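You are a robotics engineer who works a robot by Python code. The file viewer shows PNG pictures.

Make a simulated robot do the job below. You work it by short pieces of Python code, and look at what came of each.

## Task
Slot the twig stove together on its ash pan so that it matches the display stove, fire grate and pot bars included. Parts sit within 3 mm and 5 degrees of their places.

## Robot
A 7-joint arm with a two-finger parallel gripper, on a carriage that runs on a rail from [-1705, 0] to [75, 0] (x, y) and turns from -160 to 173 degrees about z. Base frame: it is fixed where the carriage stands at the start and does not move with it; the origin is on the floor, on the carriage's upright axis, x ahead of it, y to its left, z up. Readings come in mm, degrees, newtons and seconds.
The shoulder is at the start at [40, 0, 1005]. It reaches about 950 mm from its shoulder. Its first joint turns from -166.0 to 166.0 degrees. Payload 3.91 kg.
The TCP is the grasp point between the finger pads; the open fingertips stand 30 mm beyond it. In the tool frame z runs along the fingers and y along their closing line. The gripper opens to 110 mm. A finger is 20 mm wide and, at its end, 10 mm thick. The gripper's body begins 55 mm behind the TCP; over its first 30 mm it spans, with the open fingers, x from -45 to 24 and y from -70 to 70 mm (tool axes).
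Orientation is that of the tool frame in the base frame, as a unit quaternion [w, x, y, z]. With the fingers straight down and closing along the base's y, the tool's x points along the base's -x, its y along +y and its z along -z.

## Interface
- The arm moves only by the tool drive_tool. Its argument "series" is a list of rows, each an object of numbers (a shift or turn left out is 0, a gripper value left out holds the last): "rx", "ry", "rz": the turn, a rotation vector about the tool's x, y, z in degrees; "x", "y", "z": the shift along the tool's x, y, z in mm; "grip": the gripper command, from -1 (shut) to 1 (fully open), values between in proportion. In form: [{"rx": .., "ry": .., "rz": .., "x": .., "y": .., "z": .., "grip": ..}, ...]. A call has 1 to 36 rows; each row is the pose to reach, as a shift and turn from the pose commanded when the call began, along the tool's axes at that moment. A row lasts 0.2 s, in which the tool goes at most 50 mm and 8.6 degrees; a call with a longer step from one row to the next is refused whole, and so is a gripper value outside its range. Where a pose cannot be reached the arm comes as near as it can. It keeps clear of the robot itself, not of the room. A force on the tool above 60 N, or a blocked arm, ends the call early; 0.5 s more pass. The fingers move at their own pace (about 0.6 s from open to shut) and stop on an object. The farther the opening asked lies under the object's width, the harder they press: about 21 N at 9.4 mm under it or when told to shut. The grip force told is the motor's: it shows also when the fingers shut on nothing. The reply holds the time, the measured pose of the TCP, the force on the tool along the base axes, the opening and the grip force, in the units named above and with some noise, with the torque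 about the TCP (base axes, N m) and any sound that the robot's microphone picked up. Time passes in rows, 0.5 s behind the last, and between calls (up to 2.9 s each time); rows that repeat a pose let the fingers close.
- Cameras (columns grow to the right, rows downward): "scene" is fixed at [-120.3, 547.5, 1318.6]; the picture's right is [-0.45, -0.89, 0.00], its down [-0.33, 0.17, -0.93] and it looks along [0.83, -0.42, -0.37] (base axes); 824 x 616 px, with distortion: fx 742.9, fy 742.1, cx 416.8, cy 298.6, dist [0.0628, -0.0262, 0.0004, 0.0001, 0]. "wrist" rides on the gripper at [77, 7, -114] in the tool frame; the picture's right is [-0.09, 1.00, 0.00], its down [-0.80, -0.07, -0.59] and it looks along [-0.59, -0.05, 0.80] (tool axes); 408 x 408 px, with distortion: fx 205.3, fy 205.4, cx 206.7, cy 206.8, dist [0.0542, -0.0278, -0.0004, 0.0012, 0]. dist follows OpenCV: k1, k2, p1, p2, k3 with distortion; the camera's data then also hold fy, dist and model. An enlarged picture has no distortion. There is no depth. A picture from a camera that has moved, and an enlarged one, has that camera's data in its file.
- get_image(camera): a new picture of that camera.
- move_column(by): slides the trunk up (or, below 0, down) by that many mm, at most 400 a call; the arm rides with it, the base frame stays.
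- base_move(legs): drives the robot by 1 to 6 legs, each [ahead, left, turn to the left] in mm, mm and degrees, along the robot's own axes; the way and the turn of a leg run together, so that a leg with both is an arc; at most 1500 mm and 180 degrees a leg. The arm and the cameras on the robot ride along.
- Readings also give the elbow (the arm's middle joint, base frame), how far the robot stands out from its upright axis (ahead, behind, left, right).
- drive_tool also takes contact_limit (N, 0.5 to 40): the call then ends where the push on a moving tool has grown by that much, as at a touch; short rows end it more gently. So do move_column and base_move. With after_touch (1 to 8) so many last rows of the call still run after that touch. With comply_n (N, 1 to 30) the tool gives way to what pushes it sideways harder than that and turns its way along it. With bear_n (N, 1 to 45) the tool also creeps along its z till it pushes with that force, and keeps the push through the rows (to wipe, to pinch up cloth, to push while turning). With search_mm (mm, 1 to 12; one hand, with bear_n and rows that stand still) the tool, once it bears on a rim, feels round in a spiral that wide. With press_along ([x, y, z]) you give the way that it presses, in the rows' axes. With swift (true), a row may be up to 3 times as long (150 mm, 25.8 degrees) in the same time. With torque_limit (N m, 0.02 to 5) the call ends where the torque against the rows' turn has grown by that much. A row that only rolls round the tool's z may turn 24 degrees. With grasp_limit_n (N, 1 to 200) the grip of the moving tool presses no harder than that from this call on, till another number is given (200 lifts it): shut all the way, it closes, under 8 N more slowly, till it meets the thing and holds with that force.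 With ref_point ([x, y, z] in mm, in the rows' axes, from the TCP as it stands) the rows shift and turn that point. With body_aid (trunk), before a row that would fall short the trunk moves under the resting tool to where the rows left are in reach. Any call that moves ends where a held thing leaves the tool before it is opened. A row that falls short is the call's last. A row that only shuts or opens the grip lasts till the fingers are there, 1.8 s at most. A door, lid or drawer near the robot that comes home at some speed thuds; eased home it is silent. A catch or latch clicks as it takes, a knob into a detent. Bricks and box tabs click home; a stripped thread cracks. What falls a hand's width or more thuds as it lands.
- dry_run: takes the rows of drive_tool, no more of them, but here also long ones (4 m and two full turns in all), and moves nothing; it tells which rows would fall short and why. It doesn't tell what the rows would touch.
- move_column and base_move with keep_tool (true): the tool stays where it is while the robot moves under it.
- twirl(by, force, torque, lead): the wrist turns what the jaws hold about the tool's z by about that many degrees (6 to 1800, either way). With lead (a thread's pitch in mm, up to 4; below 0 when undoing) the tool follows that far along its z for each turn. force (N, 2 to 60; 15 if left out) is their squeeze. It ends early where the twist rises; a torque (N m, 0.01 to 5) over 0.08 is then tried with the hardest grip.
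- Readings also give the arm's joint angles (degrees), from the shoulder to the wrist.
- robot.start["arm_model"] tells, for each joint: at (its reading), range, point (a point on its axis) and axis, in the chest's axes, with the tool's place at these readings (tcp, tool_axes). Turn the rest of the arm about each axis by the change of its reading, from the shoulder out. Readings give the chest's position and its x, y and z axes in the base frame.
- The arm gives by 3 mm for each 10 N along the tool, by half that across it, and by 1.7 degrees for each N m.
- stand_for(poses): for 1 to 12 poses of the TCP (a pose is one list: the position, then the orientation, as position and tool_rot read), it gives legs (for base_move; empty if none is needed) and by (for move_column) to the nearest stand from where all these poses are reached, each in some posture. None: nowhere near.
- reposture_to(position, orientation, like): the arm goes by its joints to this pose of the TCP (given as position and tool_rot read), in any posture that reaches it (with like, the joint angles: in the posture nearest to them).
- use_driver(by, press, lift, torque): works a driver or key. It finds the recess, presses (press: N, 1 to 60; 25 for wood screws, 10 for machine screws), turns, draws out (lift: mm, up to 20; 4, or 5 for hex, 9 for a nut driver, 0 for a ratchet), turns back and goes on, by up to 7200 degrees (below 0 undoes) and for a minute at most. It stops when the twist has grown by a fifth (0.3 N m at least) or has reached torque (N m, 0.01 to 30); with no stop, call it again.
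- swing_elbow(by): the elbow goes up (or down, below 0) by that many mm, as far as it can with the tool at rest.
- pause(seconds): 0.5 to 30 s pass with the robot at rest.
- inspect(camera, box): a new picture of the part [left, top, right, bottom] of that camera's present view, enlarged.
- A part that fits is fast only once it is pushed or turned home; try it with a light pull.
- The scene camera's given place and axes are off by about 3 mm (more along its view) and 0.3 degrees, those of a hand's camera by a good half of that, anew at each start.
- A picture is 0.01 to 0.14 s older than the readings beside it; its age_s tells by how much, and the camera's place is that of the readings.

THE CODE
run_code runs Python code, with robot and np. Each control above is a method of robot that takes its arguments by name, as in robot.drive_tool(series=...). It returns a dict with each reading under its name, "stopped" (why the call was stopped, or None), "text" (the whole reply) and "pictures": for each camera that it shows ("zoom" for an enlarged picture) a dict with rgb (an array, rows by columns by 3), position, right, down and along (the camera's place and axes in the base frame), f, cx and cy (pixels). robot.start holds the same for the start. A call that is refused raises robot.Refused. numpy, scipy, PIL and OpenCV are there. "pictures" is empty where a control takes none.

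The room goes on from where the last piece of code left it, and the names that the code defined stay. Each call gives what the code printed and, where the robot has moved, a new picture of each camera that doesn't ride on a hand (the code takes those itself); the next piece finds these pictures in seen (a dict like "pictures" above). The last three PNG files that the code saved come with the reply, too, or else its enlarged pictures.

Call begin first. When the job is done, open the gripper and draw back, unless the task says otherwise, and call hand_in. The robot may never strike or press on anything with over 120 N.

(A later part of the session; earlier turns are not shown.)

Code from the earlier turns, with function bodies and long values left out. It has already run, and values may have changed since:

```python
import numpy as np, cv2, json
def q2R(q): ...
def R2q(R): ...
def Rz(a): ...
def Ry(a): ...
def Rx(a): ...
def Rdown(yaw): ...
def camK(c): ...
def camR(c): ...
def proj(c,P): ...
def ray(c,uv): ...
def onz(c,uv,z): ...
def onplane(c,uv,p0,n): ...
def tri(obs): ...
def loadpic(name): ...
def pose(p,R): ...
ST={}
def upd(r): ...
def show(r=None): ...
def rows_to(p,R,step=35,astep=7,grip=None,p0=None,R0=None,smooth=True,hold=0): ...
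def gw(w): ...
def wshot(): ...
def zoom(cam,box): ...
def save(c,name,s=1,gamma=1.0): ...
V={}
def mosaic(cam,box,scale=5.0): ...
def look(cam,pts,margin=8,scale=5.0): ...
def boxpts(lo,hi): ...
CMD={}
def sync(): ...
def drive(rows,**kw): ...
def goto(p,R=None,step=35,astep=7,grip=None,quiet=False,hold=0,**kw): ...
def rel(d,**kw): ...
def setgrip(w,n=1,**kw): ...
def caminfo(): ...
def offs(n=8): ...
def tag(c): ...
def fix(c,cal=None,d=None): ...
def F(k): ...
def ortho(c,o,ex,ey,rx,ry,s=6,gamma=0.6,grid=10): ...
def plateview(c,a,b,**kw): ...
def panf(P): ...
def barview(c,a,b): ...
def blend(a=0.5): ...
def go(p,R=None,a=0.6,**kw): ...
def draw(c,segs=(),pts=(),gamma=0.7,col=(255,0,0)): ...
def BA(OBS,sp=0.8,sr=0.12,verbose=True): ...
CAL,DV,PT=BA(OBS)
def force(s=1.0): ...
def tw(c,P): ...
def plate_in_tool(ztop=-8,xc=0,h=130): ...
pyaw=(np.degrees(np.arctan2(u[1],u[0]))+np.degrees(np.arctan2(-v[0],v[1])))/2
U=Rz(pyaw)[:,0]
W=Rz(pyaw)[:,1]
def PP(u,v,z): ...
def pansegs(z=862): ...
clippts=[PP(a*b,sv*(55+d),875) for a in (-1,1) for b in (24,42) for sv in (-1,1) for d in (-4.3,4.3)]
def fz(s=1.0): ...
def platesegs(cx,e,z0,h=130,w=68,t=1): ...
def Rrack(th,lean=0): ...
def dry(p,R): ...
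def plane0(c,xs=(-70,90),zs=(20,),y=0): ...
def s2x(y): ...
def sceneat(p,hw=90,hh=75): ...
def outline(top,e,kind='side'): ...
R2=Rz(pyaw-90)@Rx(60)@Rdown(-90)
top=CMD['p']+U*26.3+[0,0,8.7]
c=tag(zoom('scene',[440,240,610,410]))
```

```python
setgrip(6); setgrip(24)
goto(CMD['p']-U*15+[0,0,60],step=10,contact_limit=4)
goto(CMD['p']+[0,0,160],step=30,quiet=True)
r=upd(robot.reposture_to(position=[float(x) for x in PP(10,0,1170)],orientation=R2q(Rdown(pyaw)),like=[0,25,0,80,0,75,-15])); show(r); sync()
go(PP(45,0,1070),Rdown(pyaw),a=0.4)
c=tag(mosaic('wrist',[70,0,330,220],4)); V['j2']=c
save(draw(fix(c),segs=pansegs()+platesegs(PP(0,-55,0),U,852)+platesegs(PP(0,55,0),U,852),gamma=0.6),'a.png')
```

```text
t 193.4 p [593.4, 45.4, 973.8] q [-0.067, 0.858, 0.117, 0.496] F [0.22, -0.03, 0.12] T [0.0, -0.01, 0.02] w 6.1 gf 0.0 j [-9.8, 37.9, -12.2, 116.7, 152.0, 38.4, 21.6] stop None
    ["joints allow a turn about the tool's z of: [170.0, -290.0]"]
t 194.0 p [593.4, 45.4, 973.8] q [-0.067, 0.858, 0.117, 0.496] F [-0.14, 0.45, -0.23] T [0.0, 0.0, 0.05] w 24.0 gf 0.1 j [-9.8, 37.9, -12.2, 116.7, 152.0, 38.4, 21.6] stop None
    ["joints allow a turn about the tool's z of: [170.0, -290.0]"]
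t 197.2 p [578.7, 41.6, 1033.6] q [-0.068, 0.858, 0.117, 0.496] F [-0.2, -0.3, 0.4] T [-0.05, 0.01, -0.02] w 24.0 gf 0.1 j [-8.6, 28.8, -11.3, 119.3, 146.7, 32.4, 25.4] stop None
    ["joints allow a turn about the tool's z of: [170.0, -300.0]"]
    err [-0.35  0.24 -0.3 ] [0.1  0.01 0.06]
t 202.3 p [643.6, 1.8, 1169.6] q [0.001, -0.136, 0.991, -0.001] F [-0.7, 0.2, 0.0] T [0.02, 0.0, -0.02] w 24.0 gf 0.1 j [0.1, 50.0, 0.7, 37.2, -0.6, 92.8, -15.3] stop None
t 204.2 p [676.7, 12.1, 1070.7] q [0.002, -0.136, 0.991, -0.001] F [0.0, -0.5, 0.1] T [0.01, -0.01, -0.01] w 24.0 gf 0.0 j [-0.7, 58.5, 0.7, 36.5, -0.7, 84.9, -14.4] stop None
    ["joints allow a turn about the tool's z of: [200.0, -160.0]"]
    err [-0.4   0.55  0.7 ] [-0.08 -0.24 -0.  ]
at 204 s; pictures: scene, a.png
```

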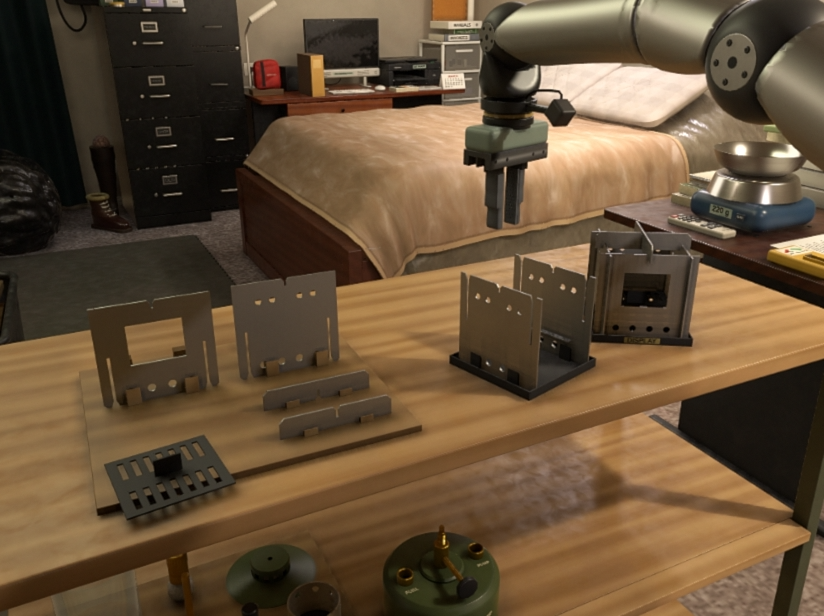

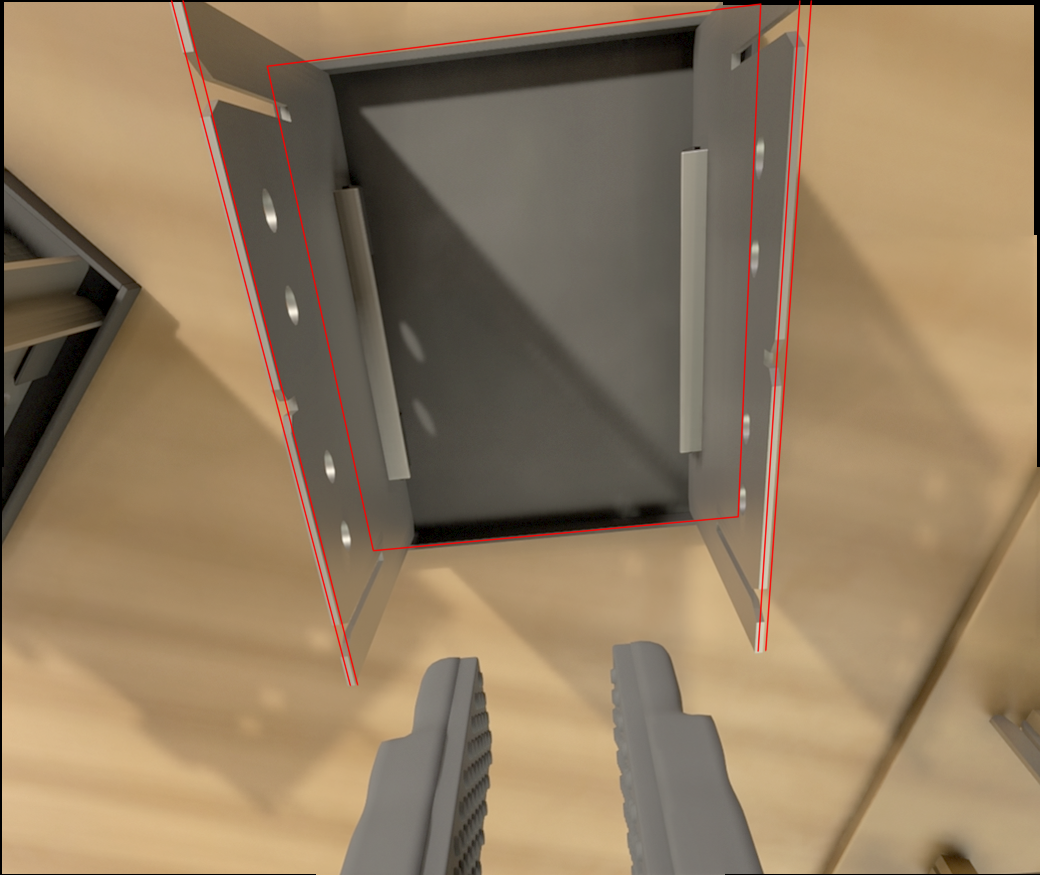

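```python
c=fix(V['j2'])
print(panf(onplane(c,[[335,189],[389,479]],PP(0,-54,0),W)),panf(onplane(c,[[708,149],[702,451]],PP(0,54,0),W)))
go([520,120,1110],Rdown(0),a=0.3)
r=upd(robot.base_move(legs=[[145,0,0],[0,0,14]])); show(r); print(r['robot x, y, heading']); sync()
GC=np.mean([PT[k] for k in ('g1','g2','g3','g4')],0); e=(PT['g1']-PT['g2']+PT['g4']-PT['g3']); e2=(PT['g3']-PT['g2']+PT['g4']-PT['g1'])
gyaw=(np.degrees(np.arctan2(e[1],e[0]))+np.degrees(np.arctan2(-e2[0],e2[1])))/2; print(GC,gyaw,np.linalg.norm(e)/2,np.linalg.norm(e2)/2)
RG=Rdown(gyaw+90)
go([GC[0],GC[1],1060],RG,a=0.35)
go([GC[0],GC[1],950],RG,a=0.3,step=25)
c=tag(mosaic('wrist',[90,20,310,235],4)); V['gr1']=c
def sq(cn,yaw,h=53):
    Q=Rz(yaw); P=[np.array(cn)+Q@np.array([a*h,b*h,0]) for a,b in ((-1,-1),(-1,1),(1,1),(1,-1))]; return [(P[i],P[(i+1)%4]) for i in range(4)]
save(draw(fix(c),segs=sq([GC[0],GC[1],860],gyaw),gamma=0.6),'a.png')
```

```text
[[-40.51 -54.   881.61]
 [ 39.24 -54.   886.11]] [[-39.7   54.   880.44]
 [ 41.69  54.   879.33]]
t 206.5 p [519.1, 118.9, 1110.2] q [-0.002, -0.002, 1.0, 0.0] F [-0.2, -0.9, -0.2] T [-0.01, -0.01, 0.04] w 24.0 gf 0.1 j [-13.0, 28.7, -1.2, 83.8, 0.7, 67.6, 11.6] stop None
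    ["joints allow a turn about the tool's z of: [200.0, -220.0]"]
    err [-0.9 -1.1  0.2] [0.   0.23 0.23]
t 208.9 p [618.7, 258.8, 1111.9] q [-0.002, -0.123, 0.992, 0.001] F [-0.1, 0.4, 0.5] T [0.0, -0.01, 0.01] w 24.0 gf 0.0 j [-12.9, 28.8, -1.2, 83.7, 0.7, 67.7, 11.6] stop None
[73.5, -1.7, 14.2]
[580.12 479.36 859.06] 5.157067105690387 105.95543305497971 105.71012696102704
t 212.2 p [579.5, 478.4, 1057.7] q [0.004, 0.738, -0.675, 0.0] F [-0.2, -0.7, -0.2] T [0.02, -0.02, 0.03] w 24.0 gf 0.1 j [-22.9, 48.7, 16.8, 58.9, -13.0, 74.4, -43.2] stop None
    ["joints allow a turn about the tool's z of: [240.0, -140.0]"]
    err [-0.62 -0.96 -2.3 ] [-0.34  0.31 -0.05]
t 214.1 p [581.2, 479.3, 949.8] q [-0.002, 0.738, -0.675, -0.001] F [0.4, 0.7, -0.4] T [0.0, -0.01, -0.01] w 24.0 gf 0.1 j [-22.8, 54.7, 15.7, 65.5, -14.3, 61.4, -42.0] stop None
    ["joints allow a turn about the tool's z of: [240.0, -150.0]"]
    err [ 1.08 -0.06 -0.2 ] [ 0.25 -0.07 -0.05]
at 214 s; pictures: scene, a.png
```

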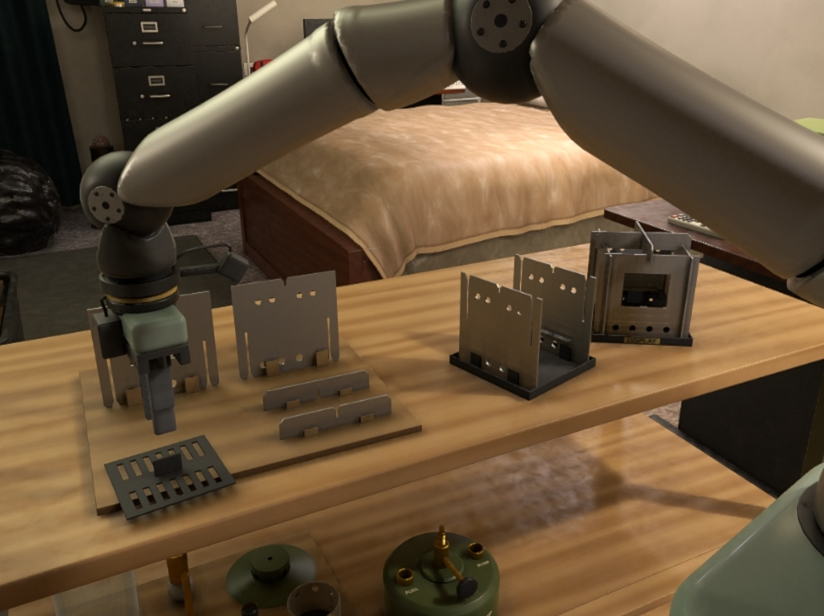

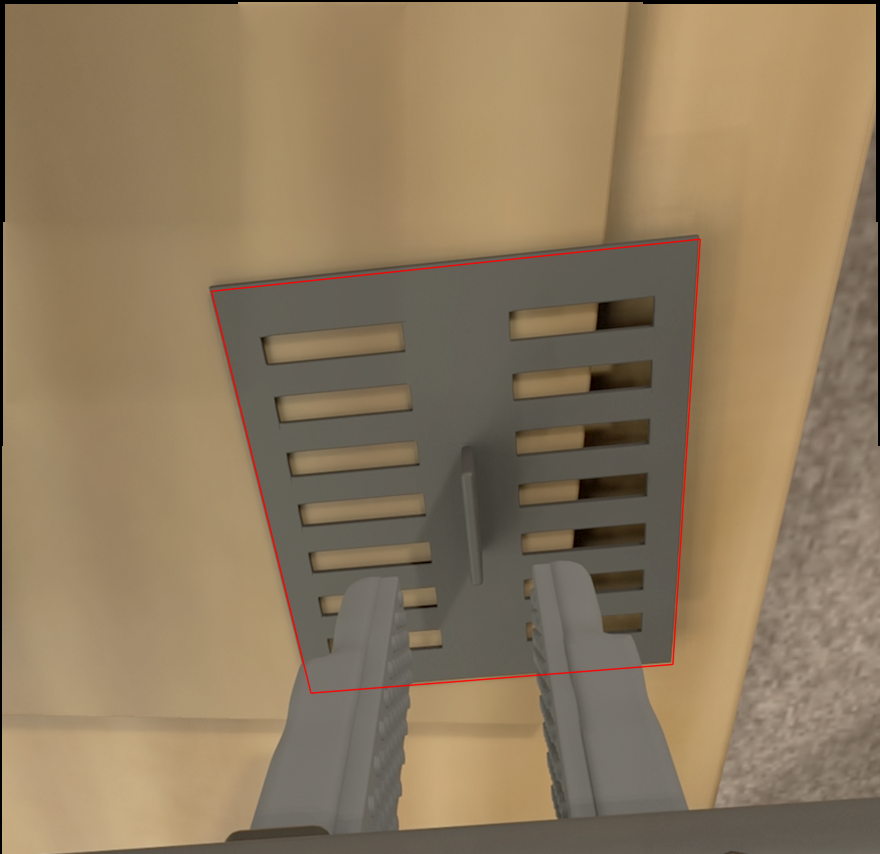

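```python
go([GC[0]+0.2,GC[1]-0.3,894.5],RG,a=0.25,step=8,contact_limit=5)
setgrip(10); setgrip(0); print(force(1.5),ST['r']['torque'])
goto(CMD['p']+[0,0,30],step=6,contact_limit=10); print(force(2),ST['r']['torque'])
c=tag(mosaic('wrist',[60,20,340,235],4)); V['gr2']=c
def sq_tool(c,x=0,y=0,z=34.5,h=53):
    P=tw(c,[[x+a*h,y+b*h,z] for a,b in ((-1,-1),(-1,1),(1,1),(1,-1))]); return [(P[i],P[(i+1)%4]) for i in range(4)]
save(draw(fix(c),segs=sq_tool(c),gamma=0.6),'a.png')
c=sceneat(ST['p']+[0,0,-30],80,60); V['sgr']=c; save(draw(fix(c),segs=sq_tool(c),gamma=0.6),'b.png')
```

```text
t 216.9 p [579.8, 480.3, 893.5] q [-0.002, 0.738, -0.675, -0.001] F [-0.1, -0.4, -0.3] T [0.02, 0.0, 0.02] w 24.0 gf 0.1 j [-23.2, 59.0, 14.9, 66.4, -15.1, 56.2, -41.4] stop None
    ["joints allow a turn about the tool's z of: [250.0, -150.0]"]
    err [-0.52  1.24 -1.  ] [ 0.25 -0.07 -0.05]
t 217.5 p [579.6, 480.4, 893.5] q [-0.003, 0.737, -0.675, 0.002] F [-0.05, -0.31, 0.04] T [0.0, 0.0, -0.03] w 9.8 gf 0.0 j [-23.5, 58.9, 14.6, 66.6, -15.4, 56.0, -41.1] stop None
    ["joints allow a turn about the tool's z of: [250.0, -150.0]"]
t 218.1 p [579.8, 480.2, 893.6] q [0.0, 0.737, -0.676, -0.001] F [-0.12, -0.2, 0.26] T [-0.07, -0.01, 0.01] w 2.4 gf 21.2 j [-23.3, 59.1, 14.8, 66.3, -15.2, 56.4, -41.4] stop None
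    ["joints allow a turn about the tool's z of: [250.0, -150.0]"]
[-0.1  -0.34  0.24] [-0.05, -0.05, 0.04]
t 221.6 p [580.1, 478.7, 924.1] q [-0.001, 0.737, -0.676, -0.002] F [-0.3, -0.5, -1.3] T [0.0, 0.03, -0.01] w 2.4 gf 21.1 j [-22.9, 56.6, 15.3, 66.1, -14.7, 58.9, -41.8] stop None
    ["joints allow a turn about the tool's z of: [250.0, -150.0]"]
    err [-0.09 -0.67 -0.15] [ 0.18  0.11 -0.2 ]
[ 0.    0.09 -1.23] [0.01, 0.01, -0.03]
at 224 s; pictures: scene, a.png, b.png
```

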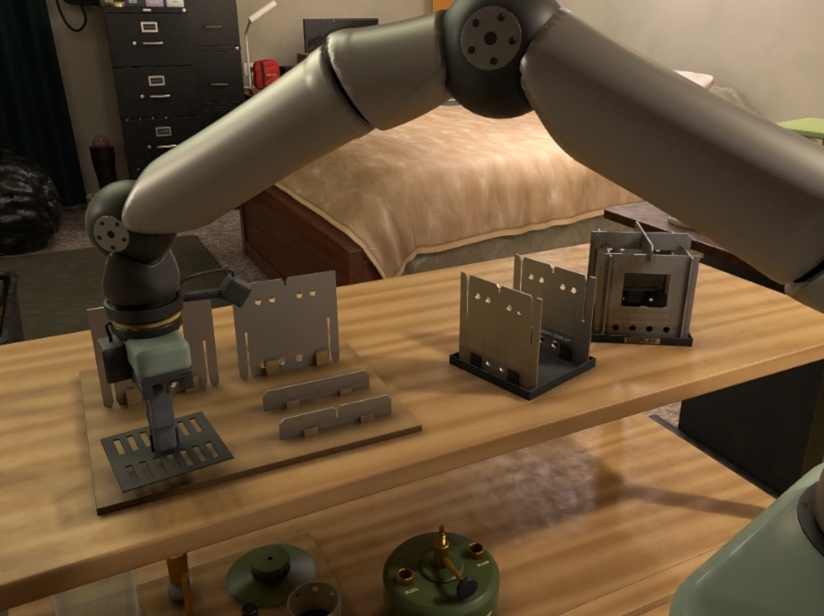

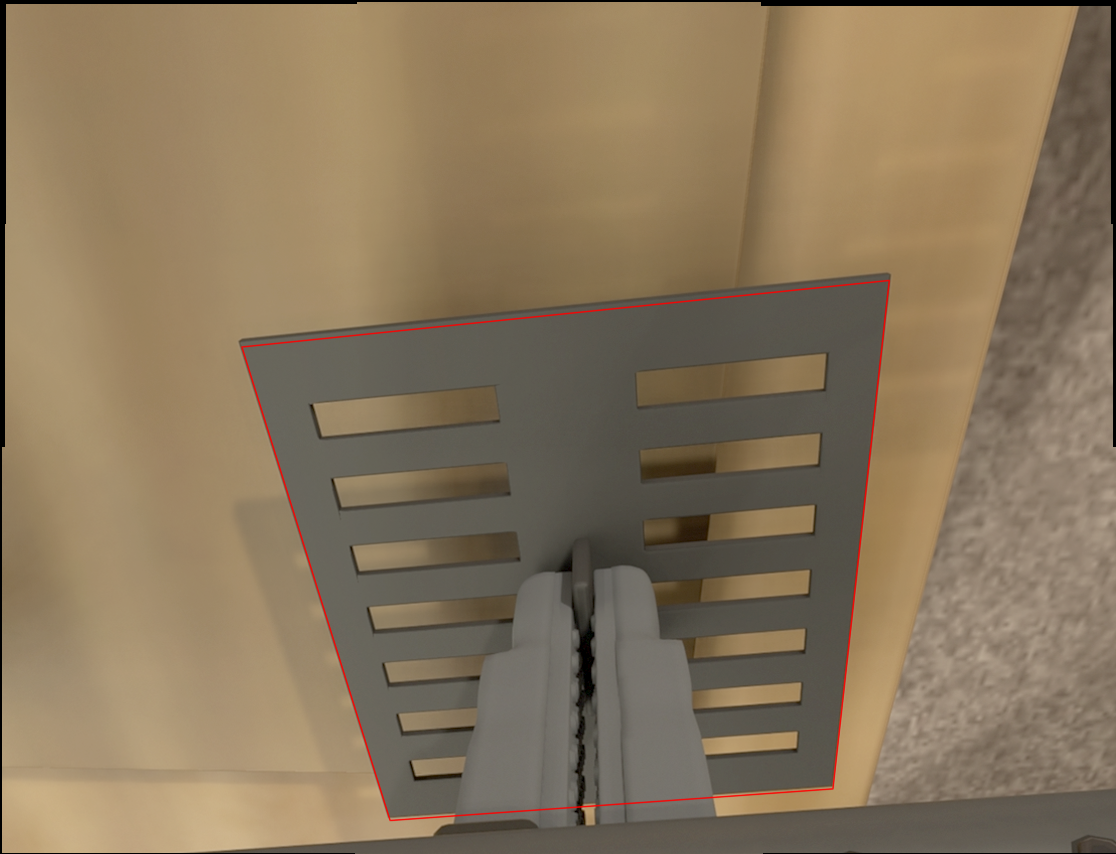

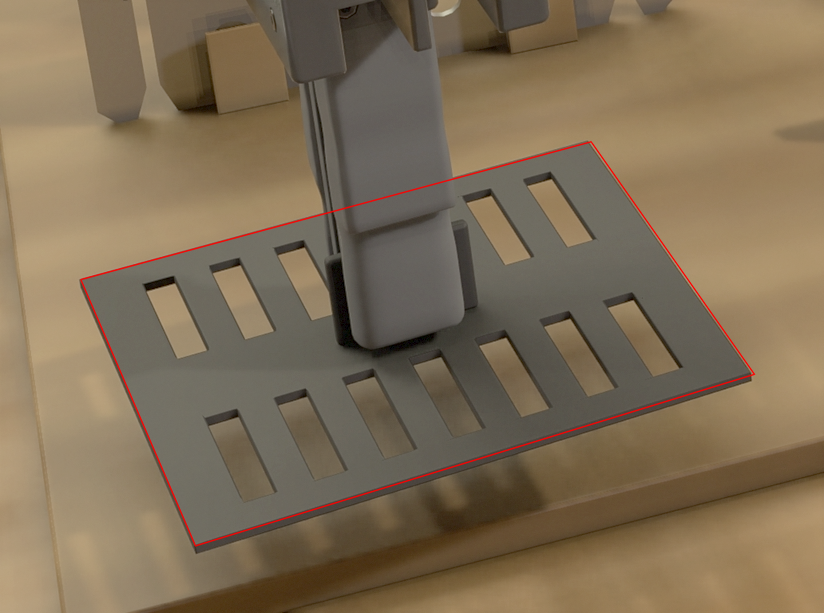

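```python
go([GC[0],GC[1],1075],RG,a=0.25,step=30)
RG2=Rdown(pyaw+90)
go(PP(0,0,1075),RG2,a=0.3,step=30)
go(PP(0,0,1040),RG2,a=0.3,step=12)
go(PP(0,0,1024),RG2,a=0.25,step=5,contact_limit=3)
c=tag(mosaic('wrist',[40,40,360,235],4)); V['gr3']=c
save(draw(fix(c),segs=pansegs()+platesegs(PP(0,-55,0),U,852)+platesegs(PP(0,55,0),U,852),gamma=0.6),'a.png')
c=tag(zoom('scene',[450,225,610,345])); V['sgr3']=c
save(draw(fix(c),segs=sq(PP(0,0,1024-34.5),pyaw)+platesegs(PP(0,-55,0),U,852)+platesegs(PP(0,55,0),U,852),gamma=0.6),'b.png',1.3)
```

```text
t 225.8 p [579.1, 480.3, 1074.9] q [-0.001, 0.738, -0.675, -0.002] F [-0.3, 0.3, -2.0] T [0.01, 0.03, 0.0] w 2.4 gf 21.1 j [-22.9, 47.7, 17.0, 58.1, -12.7, 75.6, -43.3] stop None
    ["joints allow a turn about the tool's z of: [240.0, -140.0]"]
    err [-1.02  0.94 -0.1 ] [ 0.24  0.09 -0.05]
t 230.3 p [633.6, 1.1, 1076.4] q [0.001, 0.797, -0.604, 0.0] F [1.2, 0.0, -2.0] T [-0.03, 0.0, 0.0] w 2.4 gf 21.2 j [26.3, 25.2, 14.6, 96.3, -7.3, 59.5, -101.0] stop None
    ["joints allow a turn about the tool's z of: [330.0, -110.0]"]
    err [-0.16  1.67  1.4 ] [-0.09  0.07  0.06]
t 231.8 p [635.0, -0.3, 1041.6] q [0.001, 0.797, -0.604, 0.0] F [-1.3, -0.1, -1.0] T [0.0, 0.01, 0.02] w 2.4 gf 20.9 j [26.0, 27.7, 14.2, 98.6, -8.2, 54.8, -100.2] stop None
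    ["joints allow a turn about the tool's z of: [330.0, -110.0]"]
    err [1.24 0.27 1.6 ] [-0.09  0.07  0.06]
t 233.5 p [635.3, 0.2, 1024.6] q [0.001, 0.797, -0.604, 0.0] F [-0.7, -0.3, -1.8] T [-0.01, -0.04, -0.04] w 2.4 gf 21.2 j [25.9, 28.9, 13.9, 99.5, -8.6, 52.7, -100.0] stop None
    ["joints allow a turn about the tool's z of: [330.0, -110.0]"]
    err [1.54 0.77 0.6 ] [-0.09  0.07  0.06]
at 234 s; pictures: scene, a.png, b.png
```

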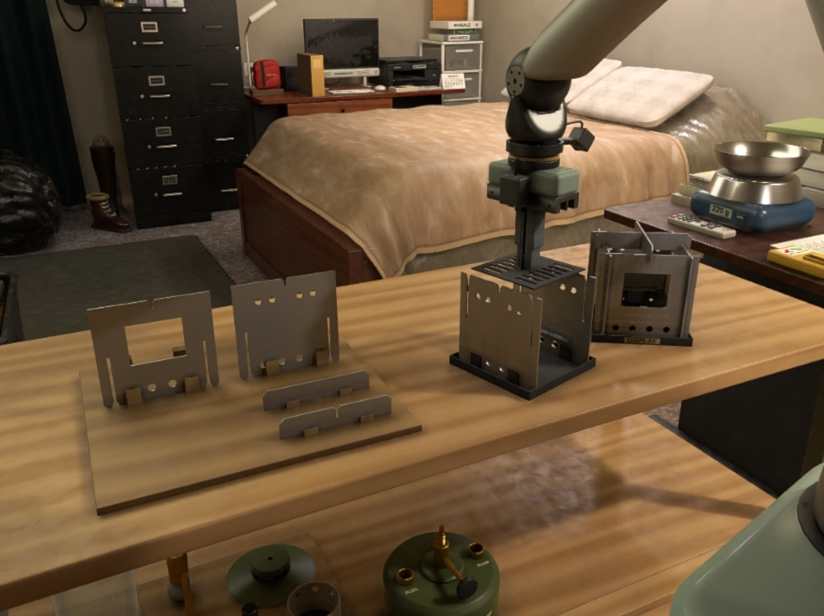

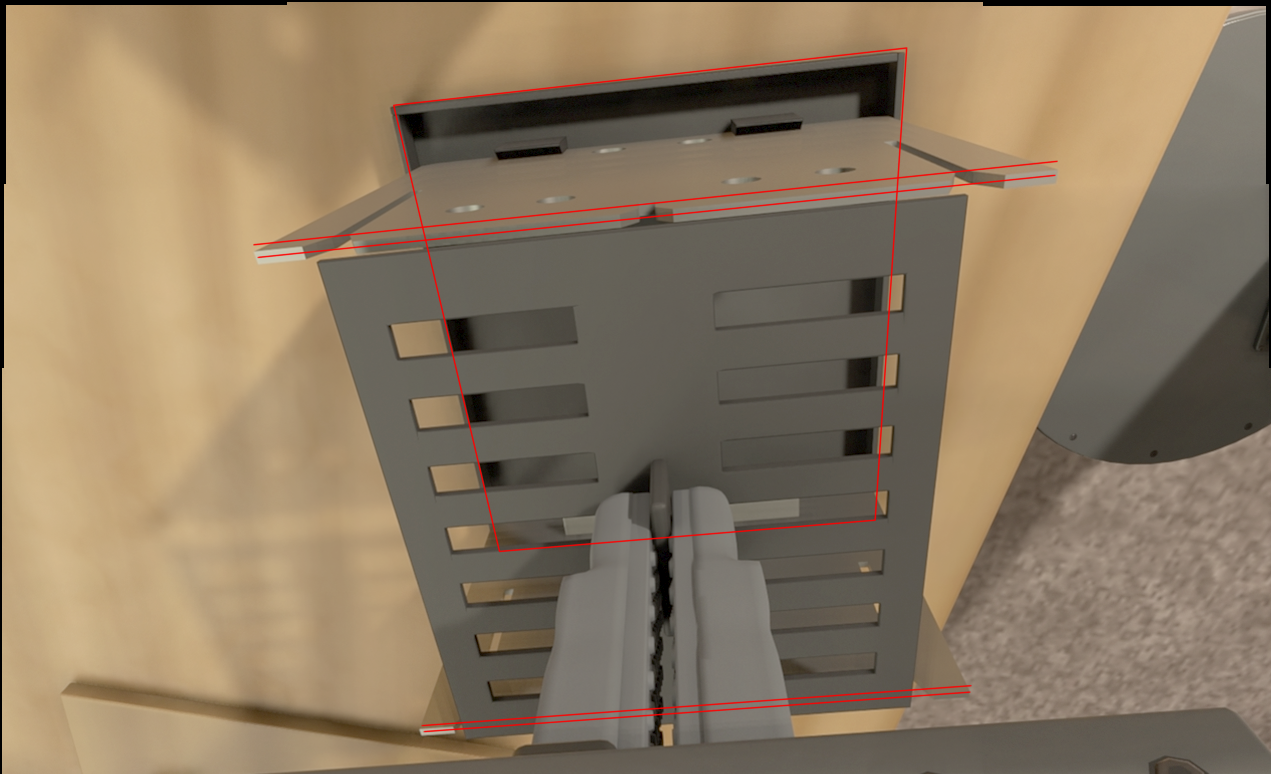

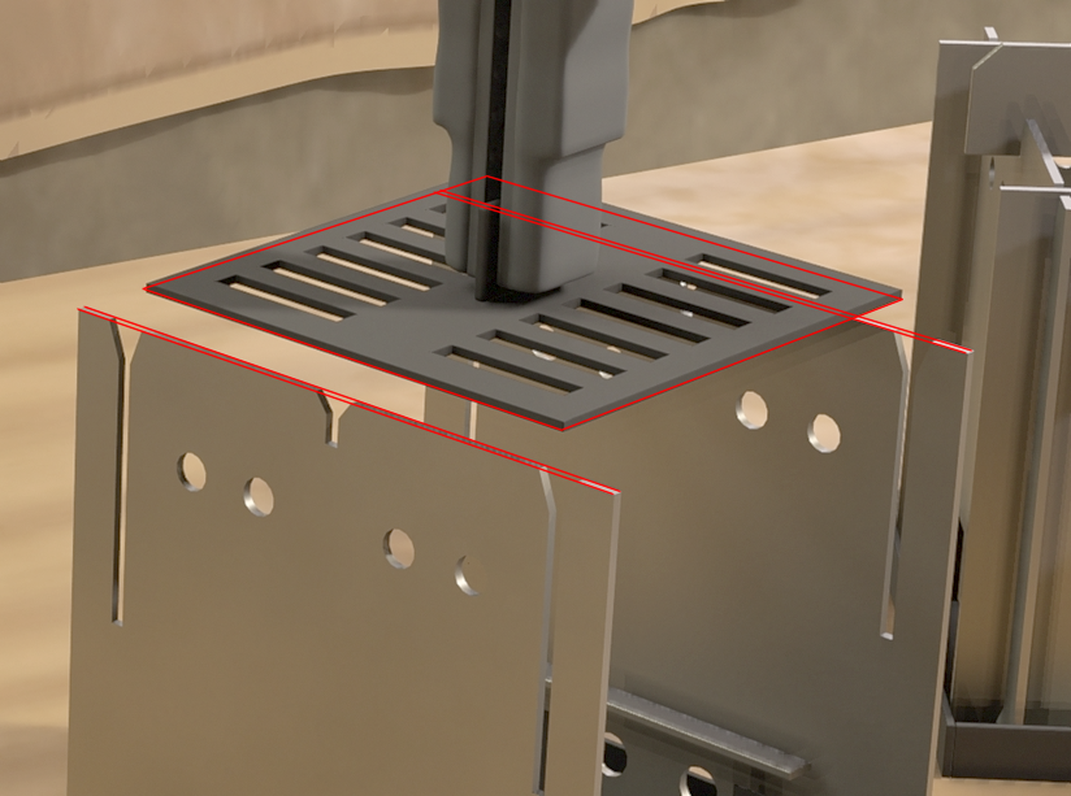

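```python
c=fix(V['gr3']); zt=c['tp'][2]
print('TCP',panf(c['tp']),panf(CMD['p']))
print('S1 inner top',panf(onz(c,[[258,264],[1056,182]],982)))
print('S1 notch',panf(onz(c,[[656,213]],982)))
print('S2 top far corner',panf(onz(c,[[420,730],[421,735],[968,687],[968,692]],982)))
print('grate top corners',panf(onz(c,[[318,265],[967,199],[910,706]],zt-34.5)))
save(V['gr3']['rgb'][160:300,230:1080],'a.png',1.6,0.7)
```

```text
TCP [[   1.69    0.33 1024.6 ]] [[   0.42    0.08 1024.15]]
S1 inner top [[ 68.34 -52.9  982.  ]
 [-68.41 -52.92 982.  ]]
S1 notch [[ -1.7  -54.44 982.  ]]
S2 top far corner [[ 68.79  55.54 982.  ]
 [ 68.98  57.21 982.  ]
 [-67.43  54.5  982.  ]
 [-67.63  56.08 982.  ]]
grate top corners [[ 54.77 -53.08 990.1 ]
 [-51.43 -53.04 990.1 ]
 [-51.34  52.26 990.1 ]]
at 234 s; pictures: a.png
```

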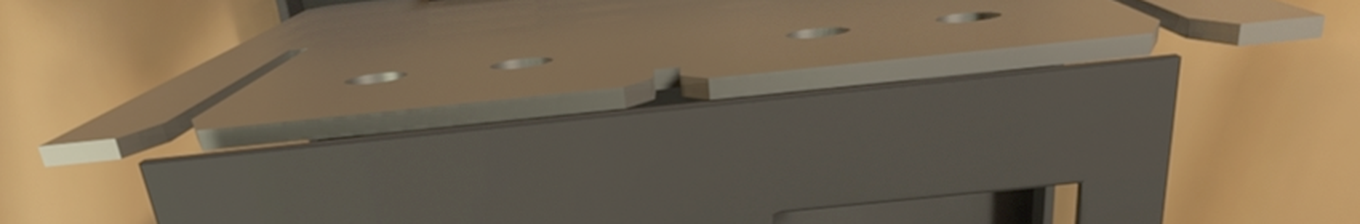

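```python
goto(CMD['p']-1.5*U+1.0*W+[0,0,-3],step=1.5,contact_limit=2.5); fz()
goto(CMD['p']+[0,0,-8],step=1,contact_limit=2.5); fz()
c=tag(mosaic('wrist',[40,40,360,235],4)); V['gr4']=c
save(c,'a.png',1,0.6)
c=tag(zoom('scene',[450,225,610,345])); save(draw(fix(c),segs=sq(PP(0,0,CMD['p'][2]-34.5),pyaw),gamma=0.6),'b.png',1.3)
```

```text
t 235.0 p [633.4, 0.1, 1021.0] q [0.001, 0.797, -0.604, 0.0] F [0.4, -0.2, -0.7] T [-0.01, 0.01, 0.0] w 2.4 gf 20.6 j [25.8, 29.0, 13.9, 100.0, -8.7, 52.1, -99.8] stop None
    ["joints allow a turn about the tool's z of: [330.0, -110.0]"]
    err [ 0.97 -0.08 -0.15] [-0.07  0.05  0.04]
   uvz [  -0.26    0.77 1021.  ] F(u,v,z) [-0.03 -0.   -1.38] T [0.02, -0.01, 0.01]
t 238.4 p [633.4, -0.9, 1012.7] q [0.001, 0.797, -0.604, 0.0] F [-0.1, 0.0, -1.4] T [0.0, 0.02, -0.04] w 2.4 gf 21.1 j [25.7, 29.7, 13.8, 100.3, -8.9, 51.1, -99.7] stop None
    ["joints allow a turn about the tool's z of: [330.0, -110.0]"]
    err [ 0.97 -1.08 -0.45] [-0.07  0.05  0.04]
   uvz [  -0.44   -0.22 1012.7 ] F(u,v,z) [ 0.04 -0.06 -1.34] T [0.04, -0.01, -0.03]
at 239 s; pictures: scene, a.png, b.png
```

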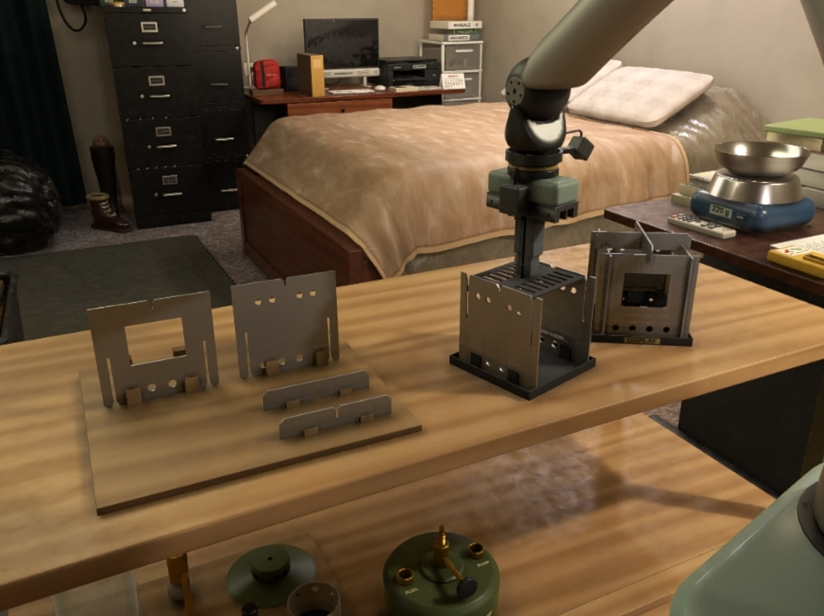

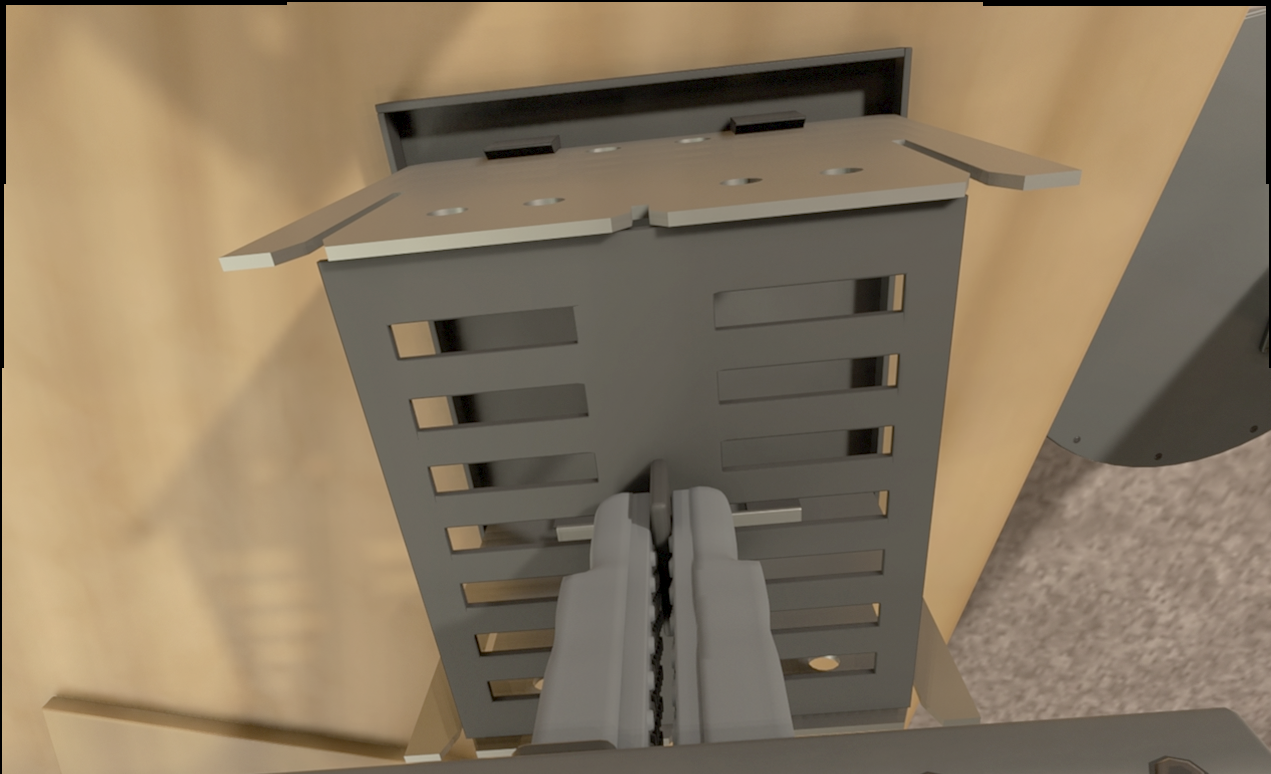

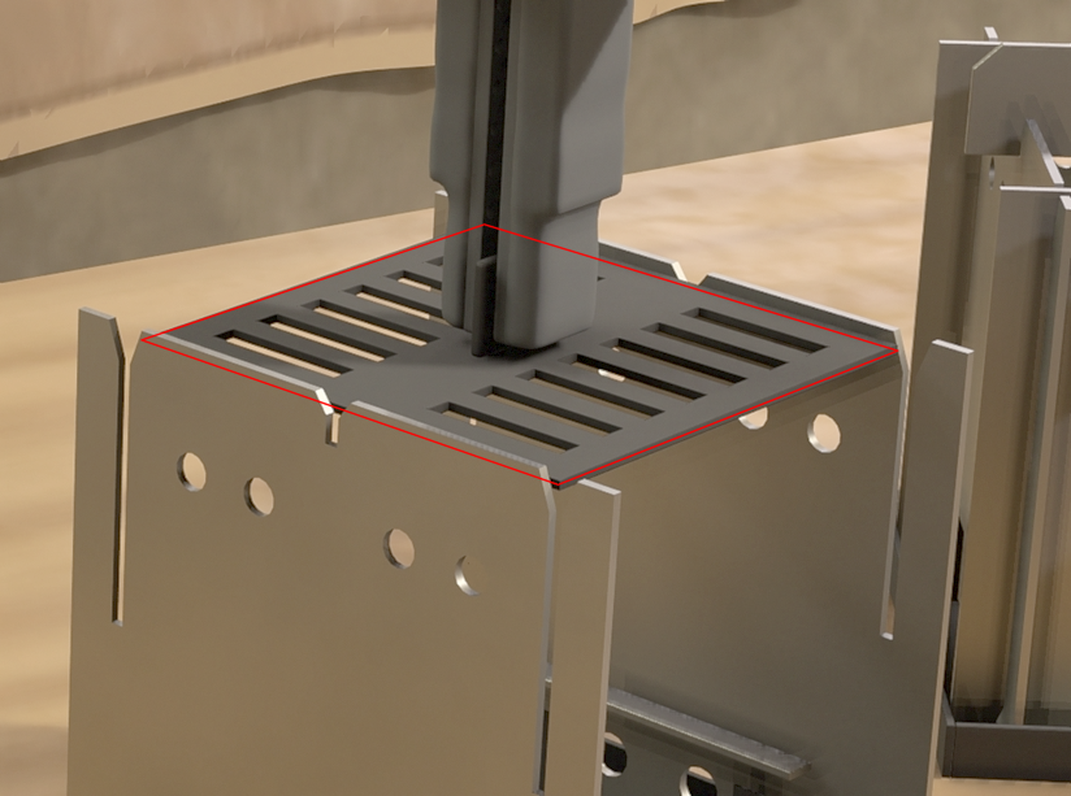

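```python
goto(CMD['p']+[0,0,-70],step=4,contact_limit=3); fz()
save(zoom('scene',[450,225,610,400]),'c.png',1.2,0.6)
if not ST['r']['stopped']:
    goto(CMD['p']+[0,0,-21],step=2,contact_limit=3); fz()
c=tag(zoom('scene',[470,300,607,403])); V['sgr5']=c; save(draw(fix(c),pts=[s[0] for s in sq(PP(0,0,CMD['p'][2]-34.5),pyaw)],gamma=0.5),'b.png',1.3)
c=tag(mosaic('wrist',[0,0,408,235],4)); V['gr5']=c; save(c,'a.png',0.8,0.6)
```

```text
t 243.8 p [635.0, 0.3, 942.7] q [0.001, 0.797, -0.604, 0.0] F [0.4, -0.5, -1.1] T [-0.04, 0.0, 0.0] w 2.4 gf 21.5 j [24.6, 36.1, 12.4, 102.6, -11.0, 42.6, -98.0] stop None
    ["joints allow a turn about the tool's z of: [330.0, -110.0]"]
    err [ 2.57  0.12 -0.45] [-0.07  0.05  0.04]
   uvz [  1.33   0.53 942.3 ] F(u,v,z) [-0.06  0.17 -1.25] T [-0.03, 0.02, 0.0]
t 247.8 p [634.3, -1.6, 922.1] q [0.001, 0.797, -0.604, 0.0] F [0.1, -0.1, -1.2] T [0.02, 0.0, 0.0] w 2.4 gf 20.9 j [24.3, 38.2, 11.9, 102.9, -11.6, 40.1, -97.5] stop None
    ["joints allow a turn about the tool's z of: [330.0, -110.0]"]
    err [ 1.87 -1.78 -0.05] [-0.07  0.05  0.04]
   uvz [  0.27  -1.04 922.2 ] F(u,v,z) [-0.12  0.09 -1.41] T [-0.01, -0.03, -0.01]
at 249 s; pictures: scene, c.png, b.png, a.png
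```

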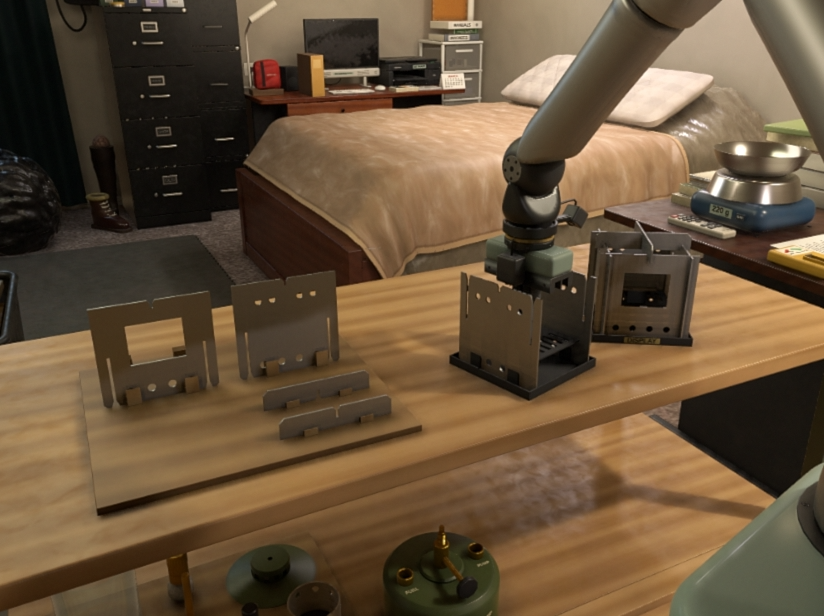

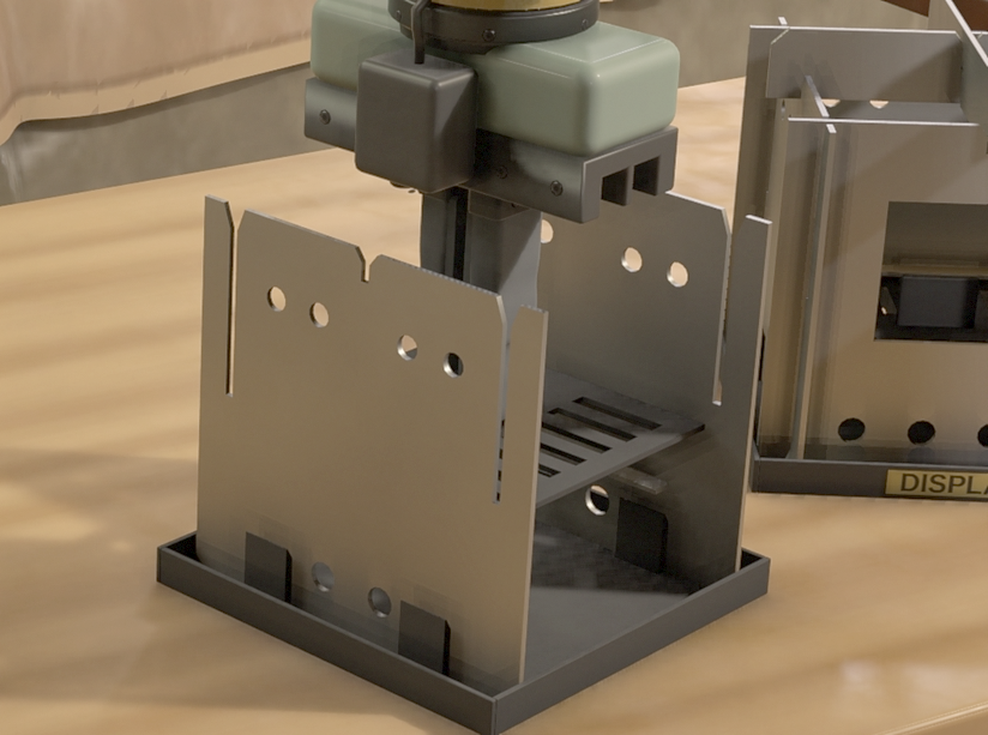

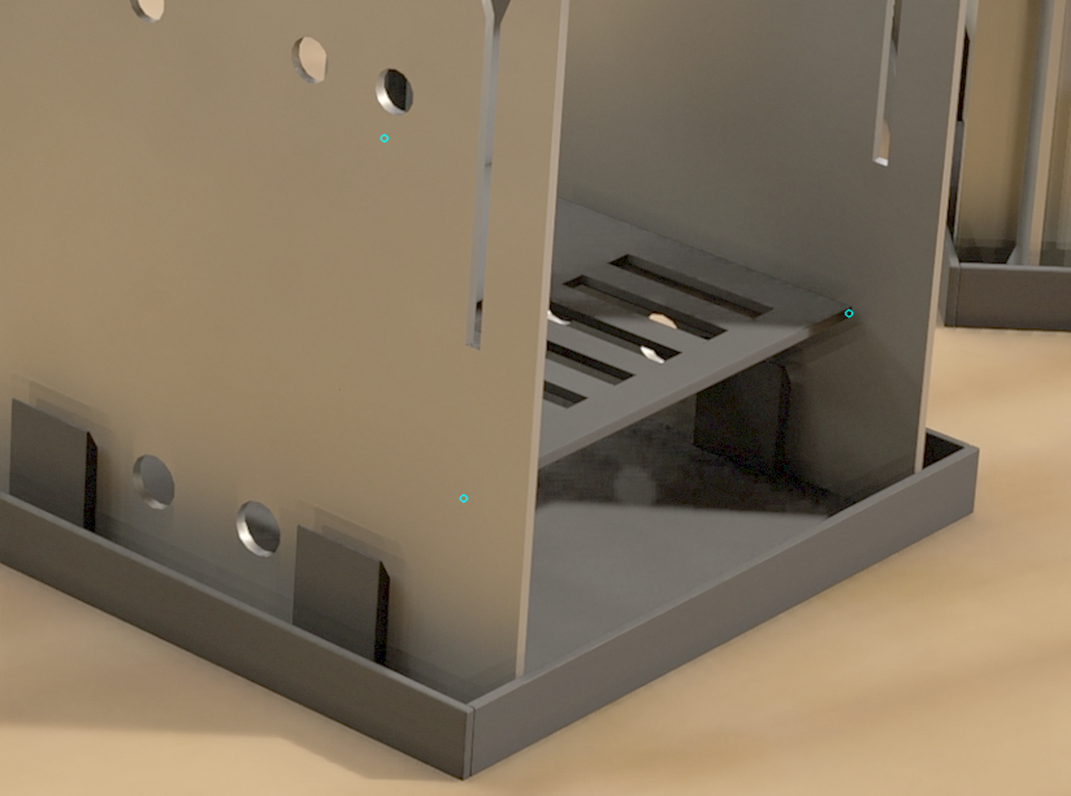

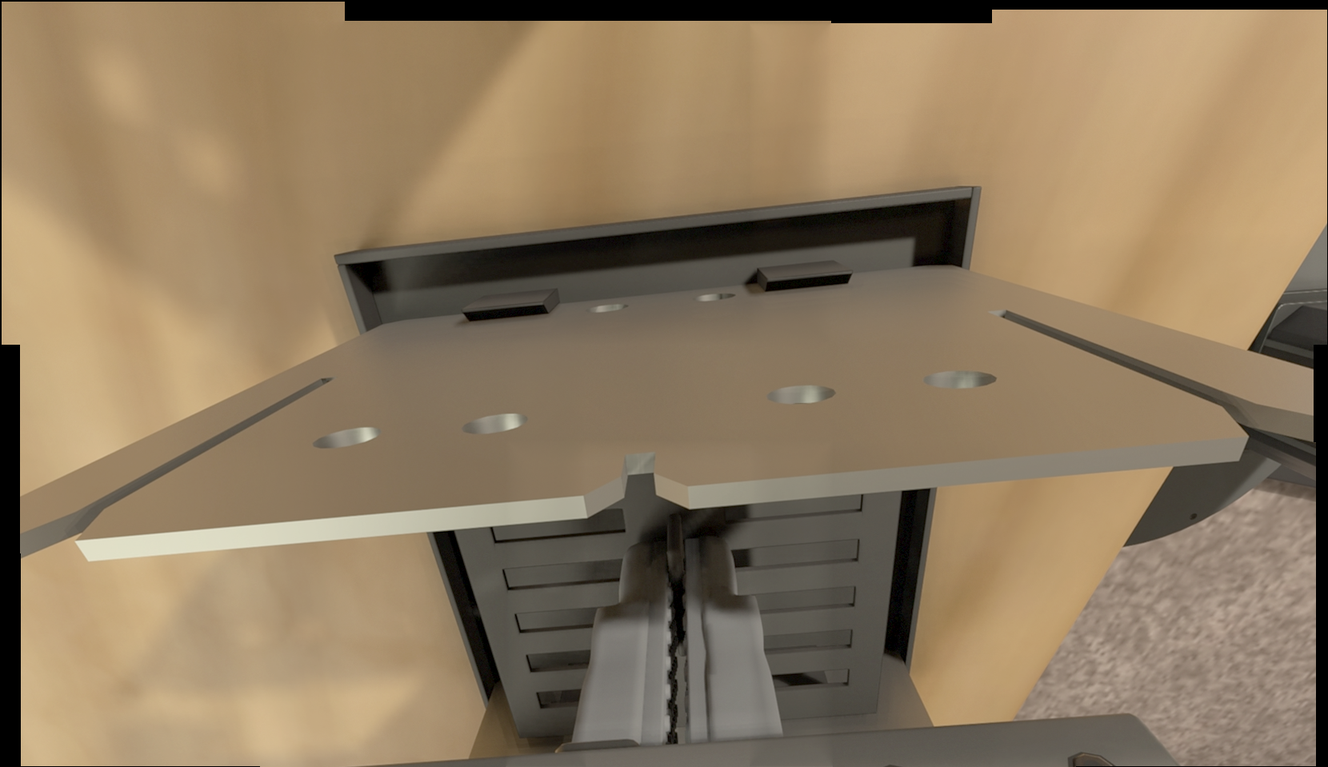

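```python
c=fix(V['gr5']); zt=c['tp'][2]; s=1/0.8
print('TCP',panf(c['tp']))
print('notch',panf(onz(c,np.array([[640,463]])*s,972)))
print('slots',panf(onz(c,np.array([[326,380],[998,314]])*s,917)))
print('pan',panf(onz(c,np.array([[335,256],[981,187]])*s,862)))
print('grate',panf(onz(c,np.array([[456,531],[519,738],[902,491],[878,712]])*s,zt-34.5)))
print('S2 edges',panf(onplane(c,np.array([[470,757],[497,686],[932,724],[903,659]])*s,PP(0,54,0),W)))
```

```text
TCP [[  0.27  -1.04 922.2 ]]
notch [[ -0.3  -56.38 972.  ]]
slots [[ 55.48 -56.93 917.  ]
 [-56.06 -56.66 917.  ]]
pan [[ 70.95 -72.06 862.  ]
 [-70.66 -71.62 862.  ]]
grate [[ 52.98 -15.95 887.7 ]
 [ 53.36  50.94 887.7 ]
 [-53.07 -16.11 887.7 ]
 [-53.33  50.85 887.7 ]]
S2 edges [[ 68.36  54.   891.23]
 [ 67.75  54.   856.2 ]
 [-68.27  54.   891.06]
 [-68.85  54.   858.33]]
at 249 s; pictures: none, as the robot has not moved
```

```python
goto(CMD['p']-0.1*U+[0,0,-9],step=0.7,contact_limit=2.5); fz()
c=tag(zoom('scene',[470,300,607,403])); save(draw(fix(c),pts=[s[0] for s in sq(PP(0,0,CMD['p'][2]-34.5),pyaw)],gamma=0.5),'b.png',1.3)
```

```text
t 250.8 p [633.3, -1.1, 920.0] q [0.0, 0.797, -0.604, 0.0] F [0.6, -0.1, 0.7] T [0.04, -0.02, 0.0] w 2.4 gf 21.4 j [24.3, 38.4, 11.9, 103.0, -11.6, 39.8, -97.5] stop stopped in row 7: the force on the tool changed by as much as was asked; the commanded pose now lies on the row's line, as far along as the tool got
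    ["joints allow a turn about the tool's z of: [330.0, -110.0]", "stopped in row 7: the force on the tool changed by as much as was asked; the commanded pose now lies on the row's line, as far along as the tool got"]
    err [ 0.96 -1.26  6.85] [ 0.02 -0.02  0.04]
   uvz [ -0.59  -0.39 920.  ] F(u,v,z) [ 0.01 -0.55 -0.12] T [0.07, 0.01, 0.0]
at 252 s; pictures: scene, b.png
```

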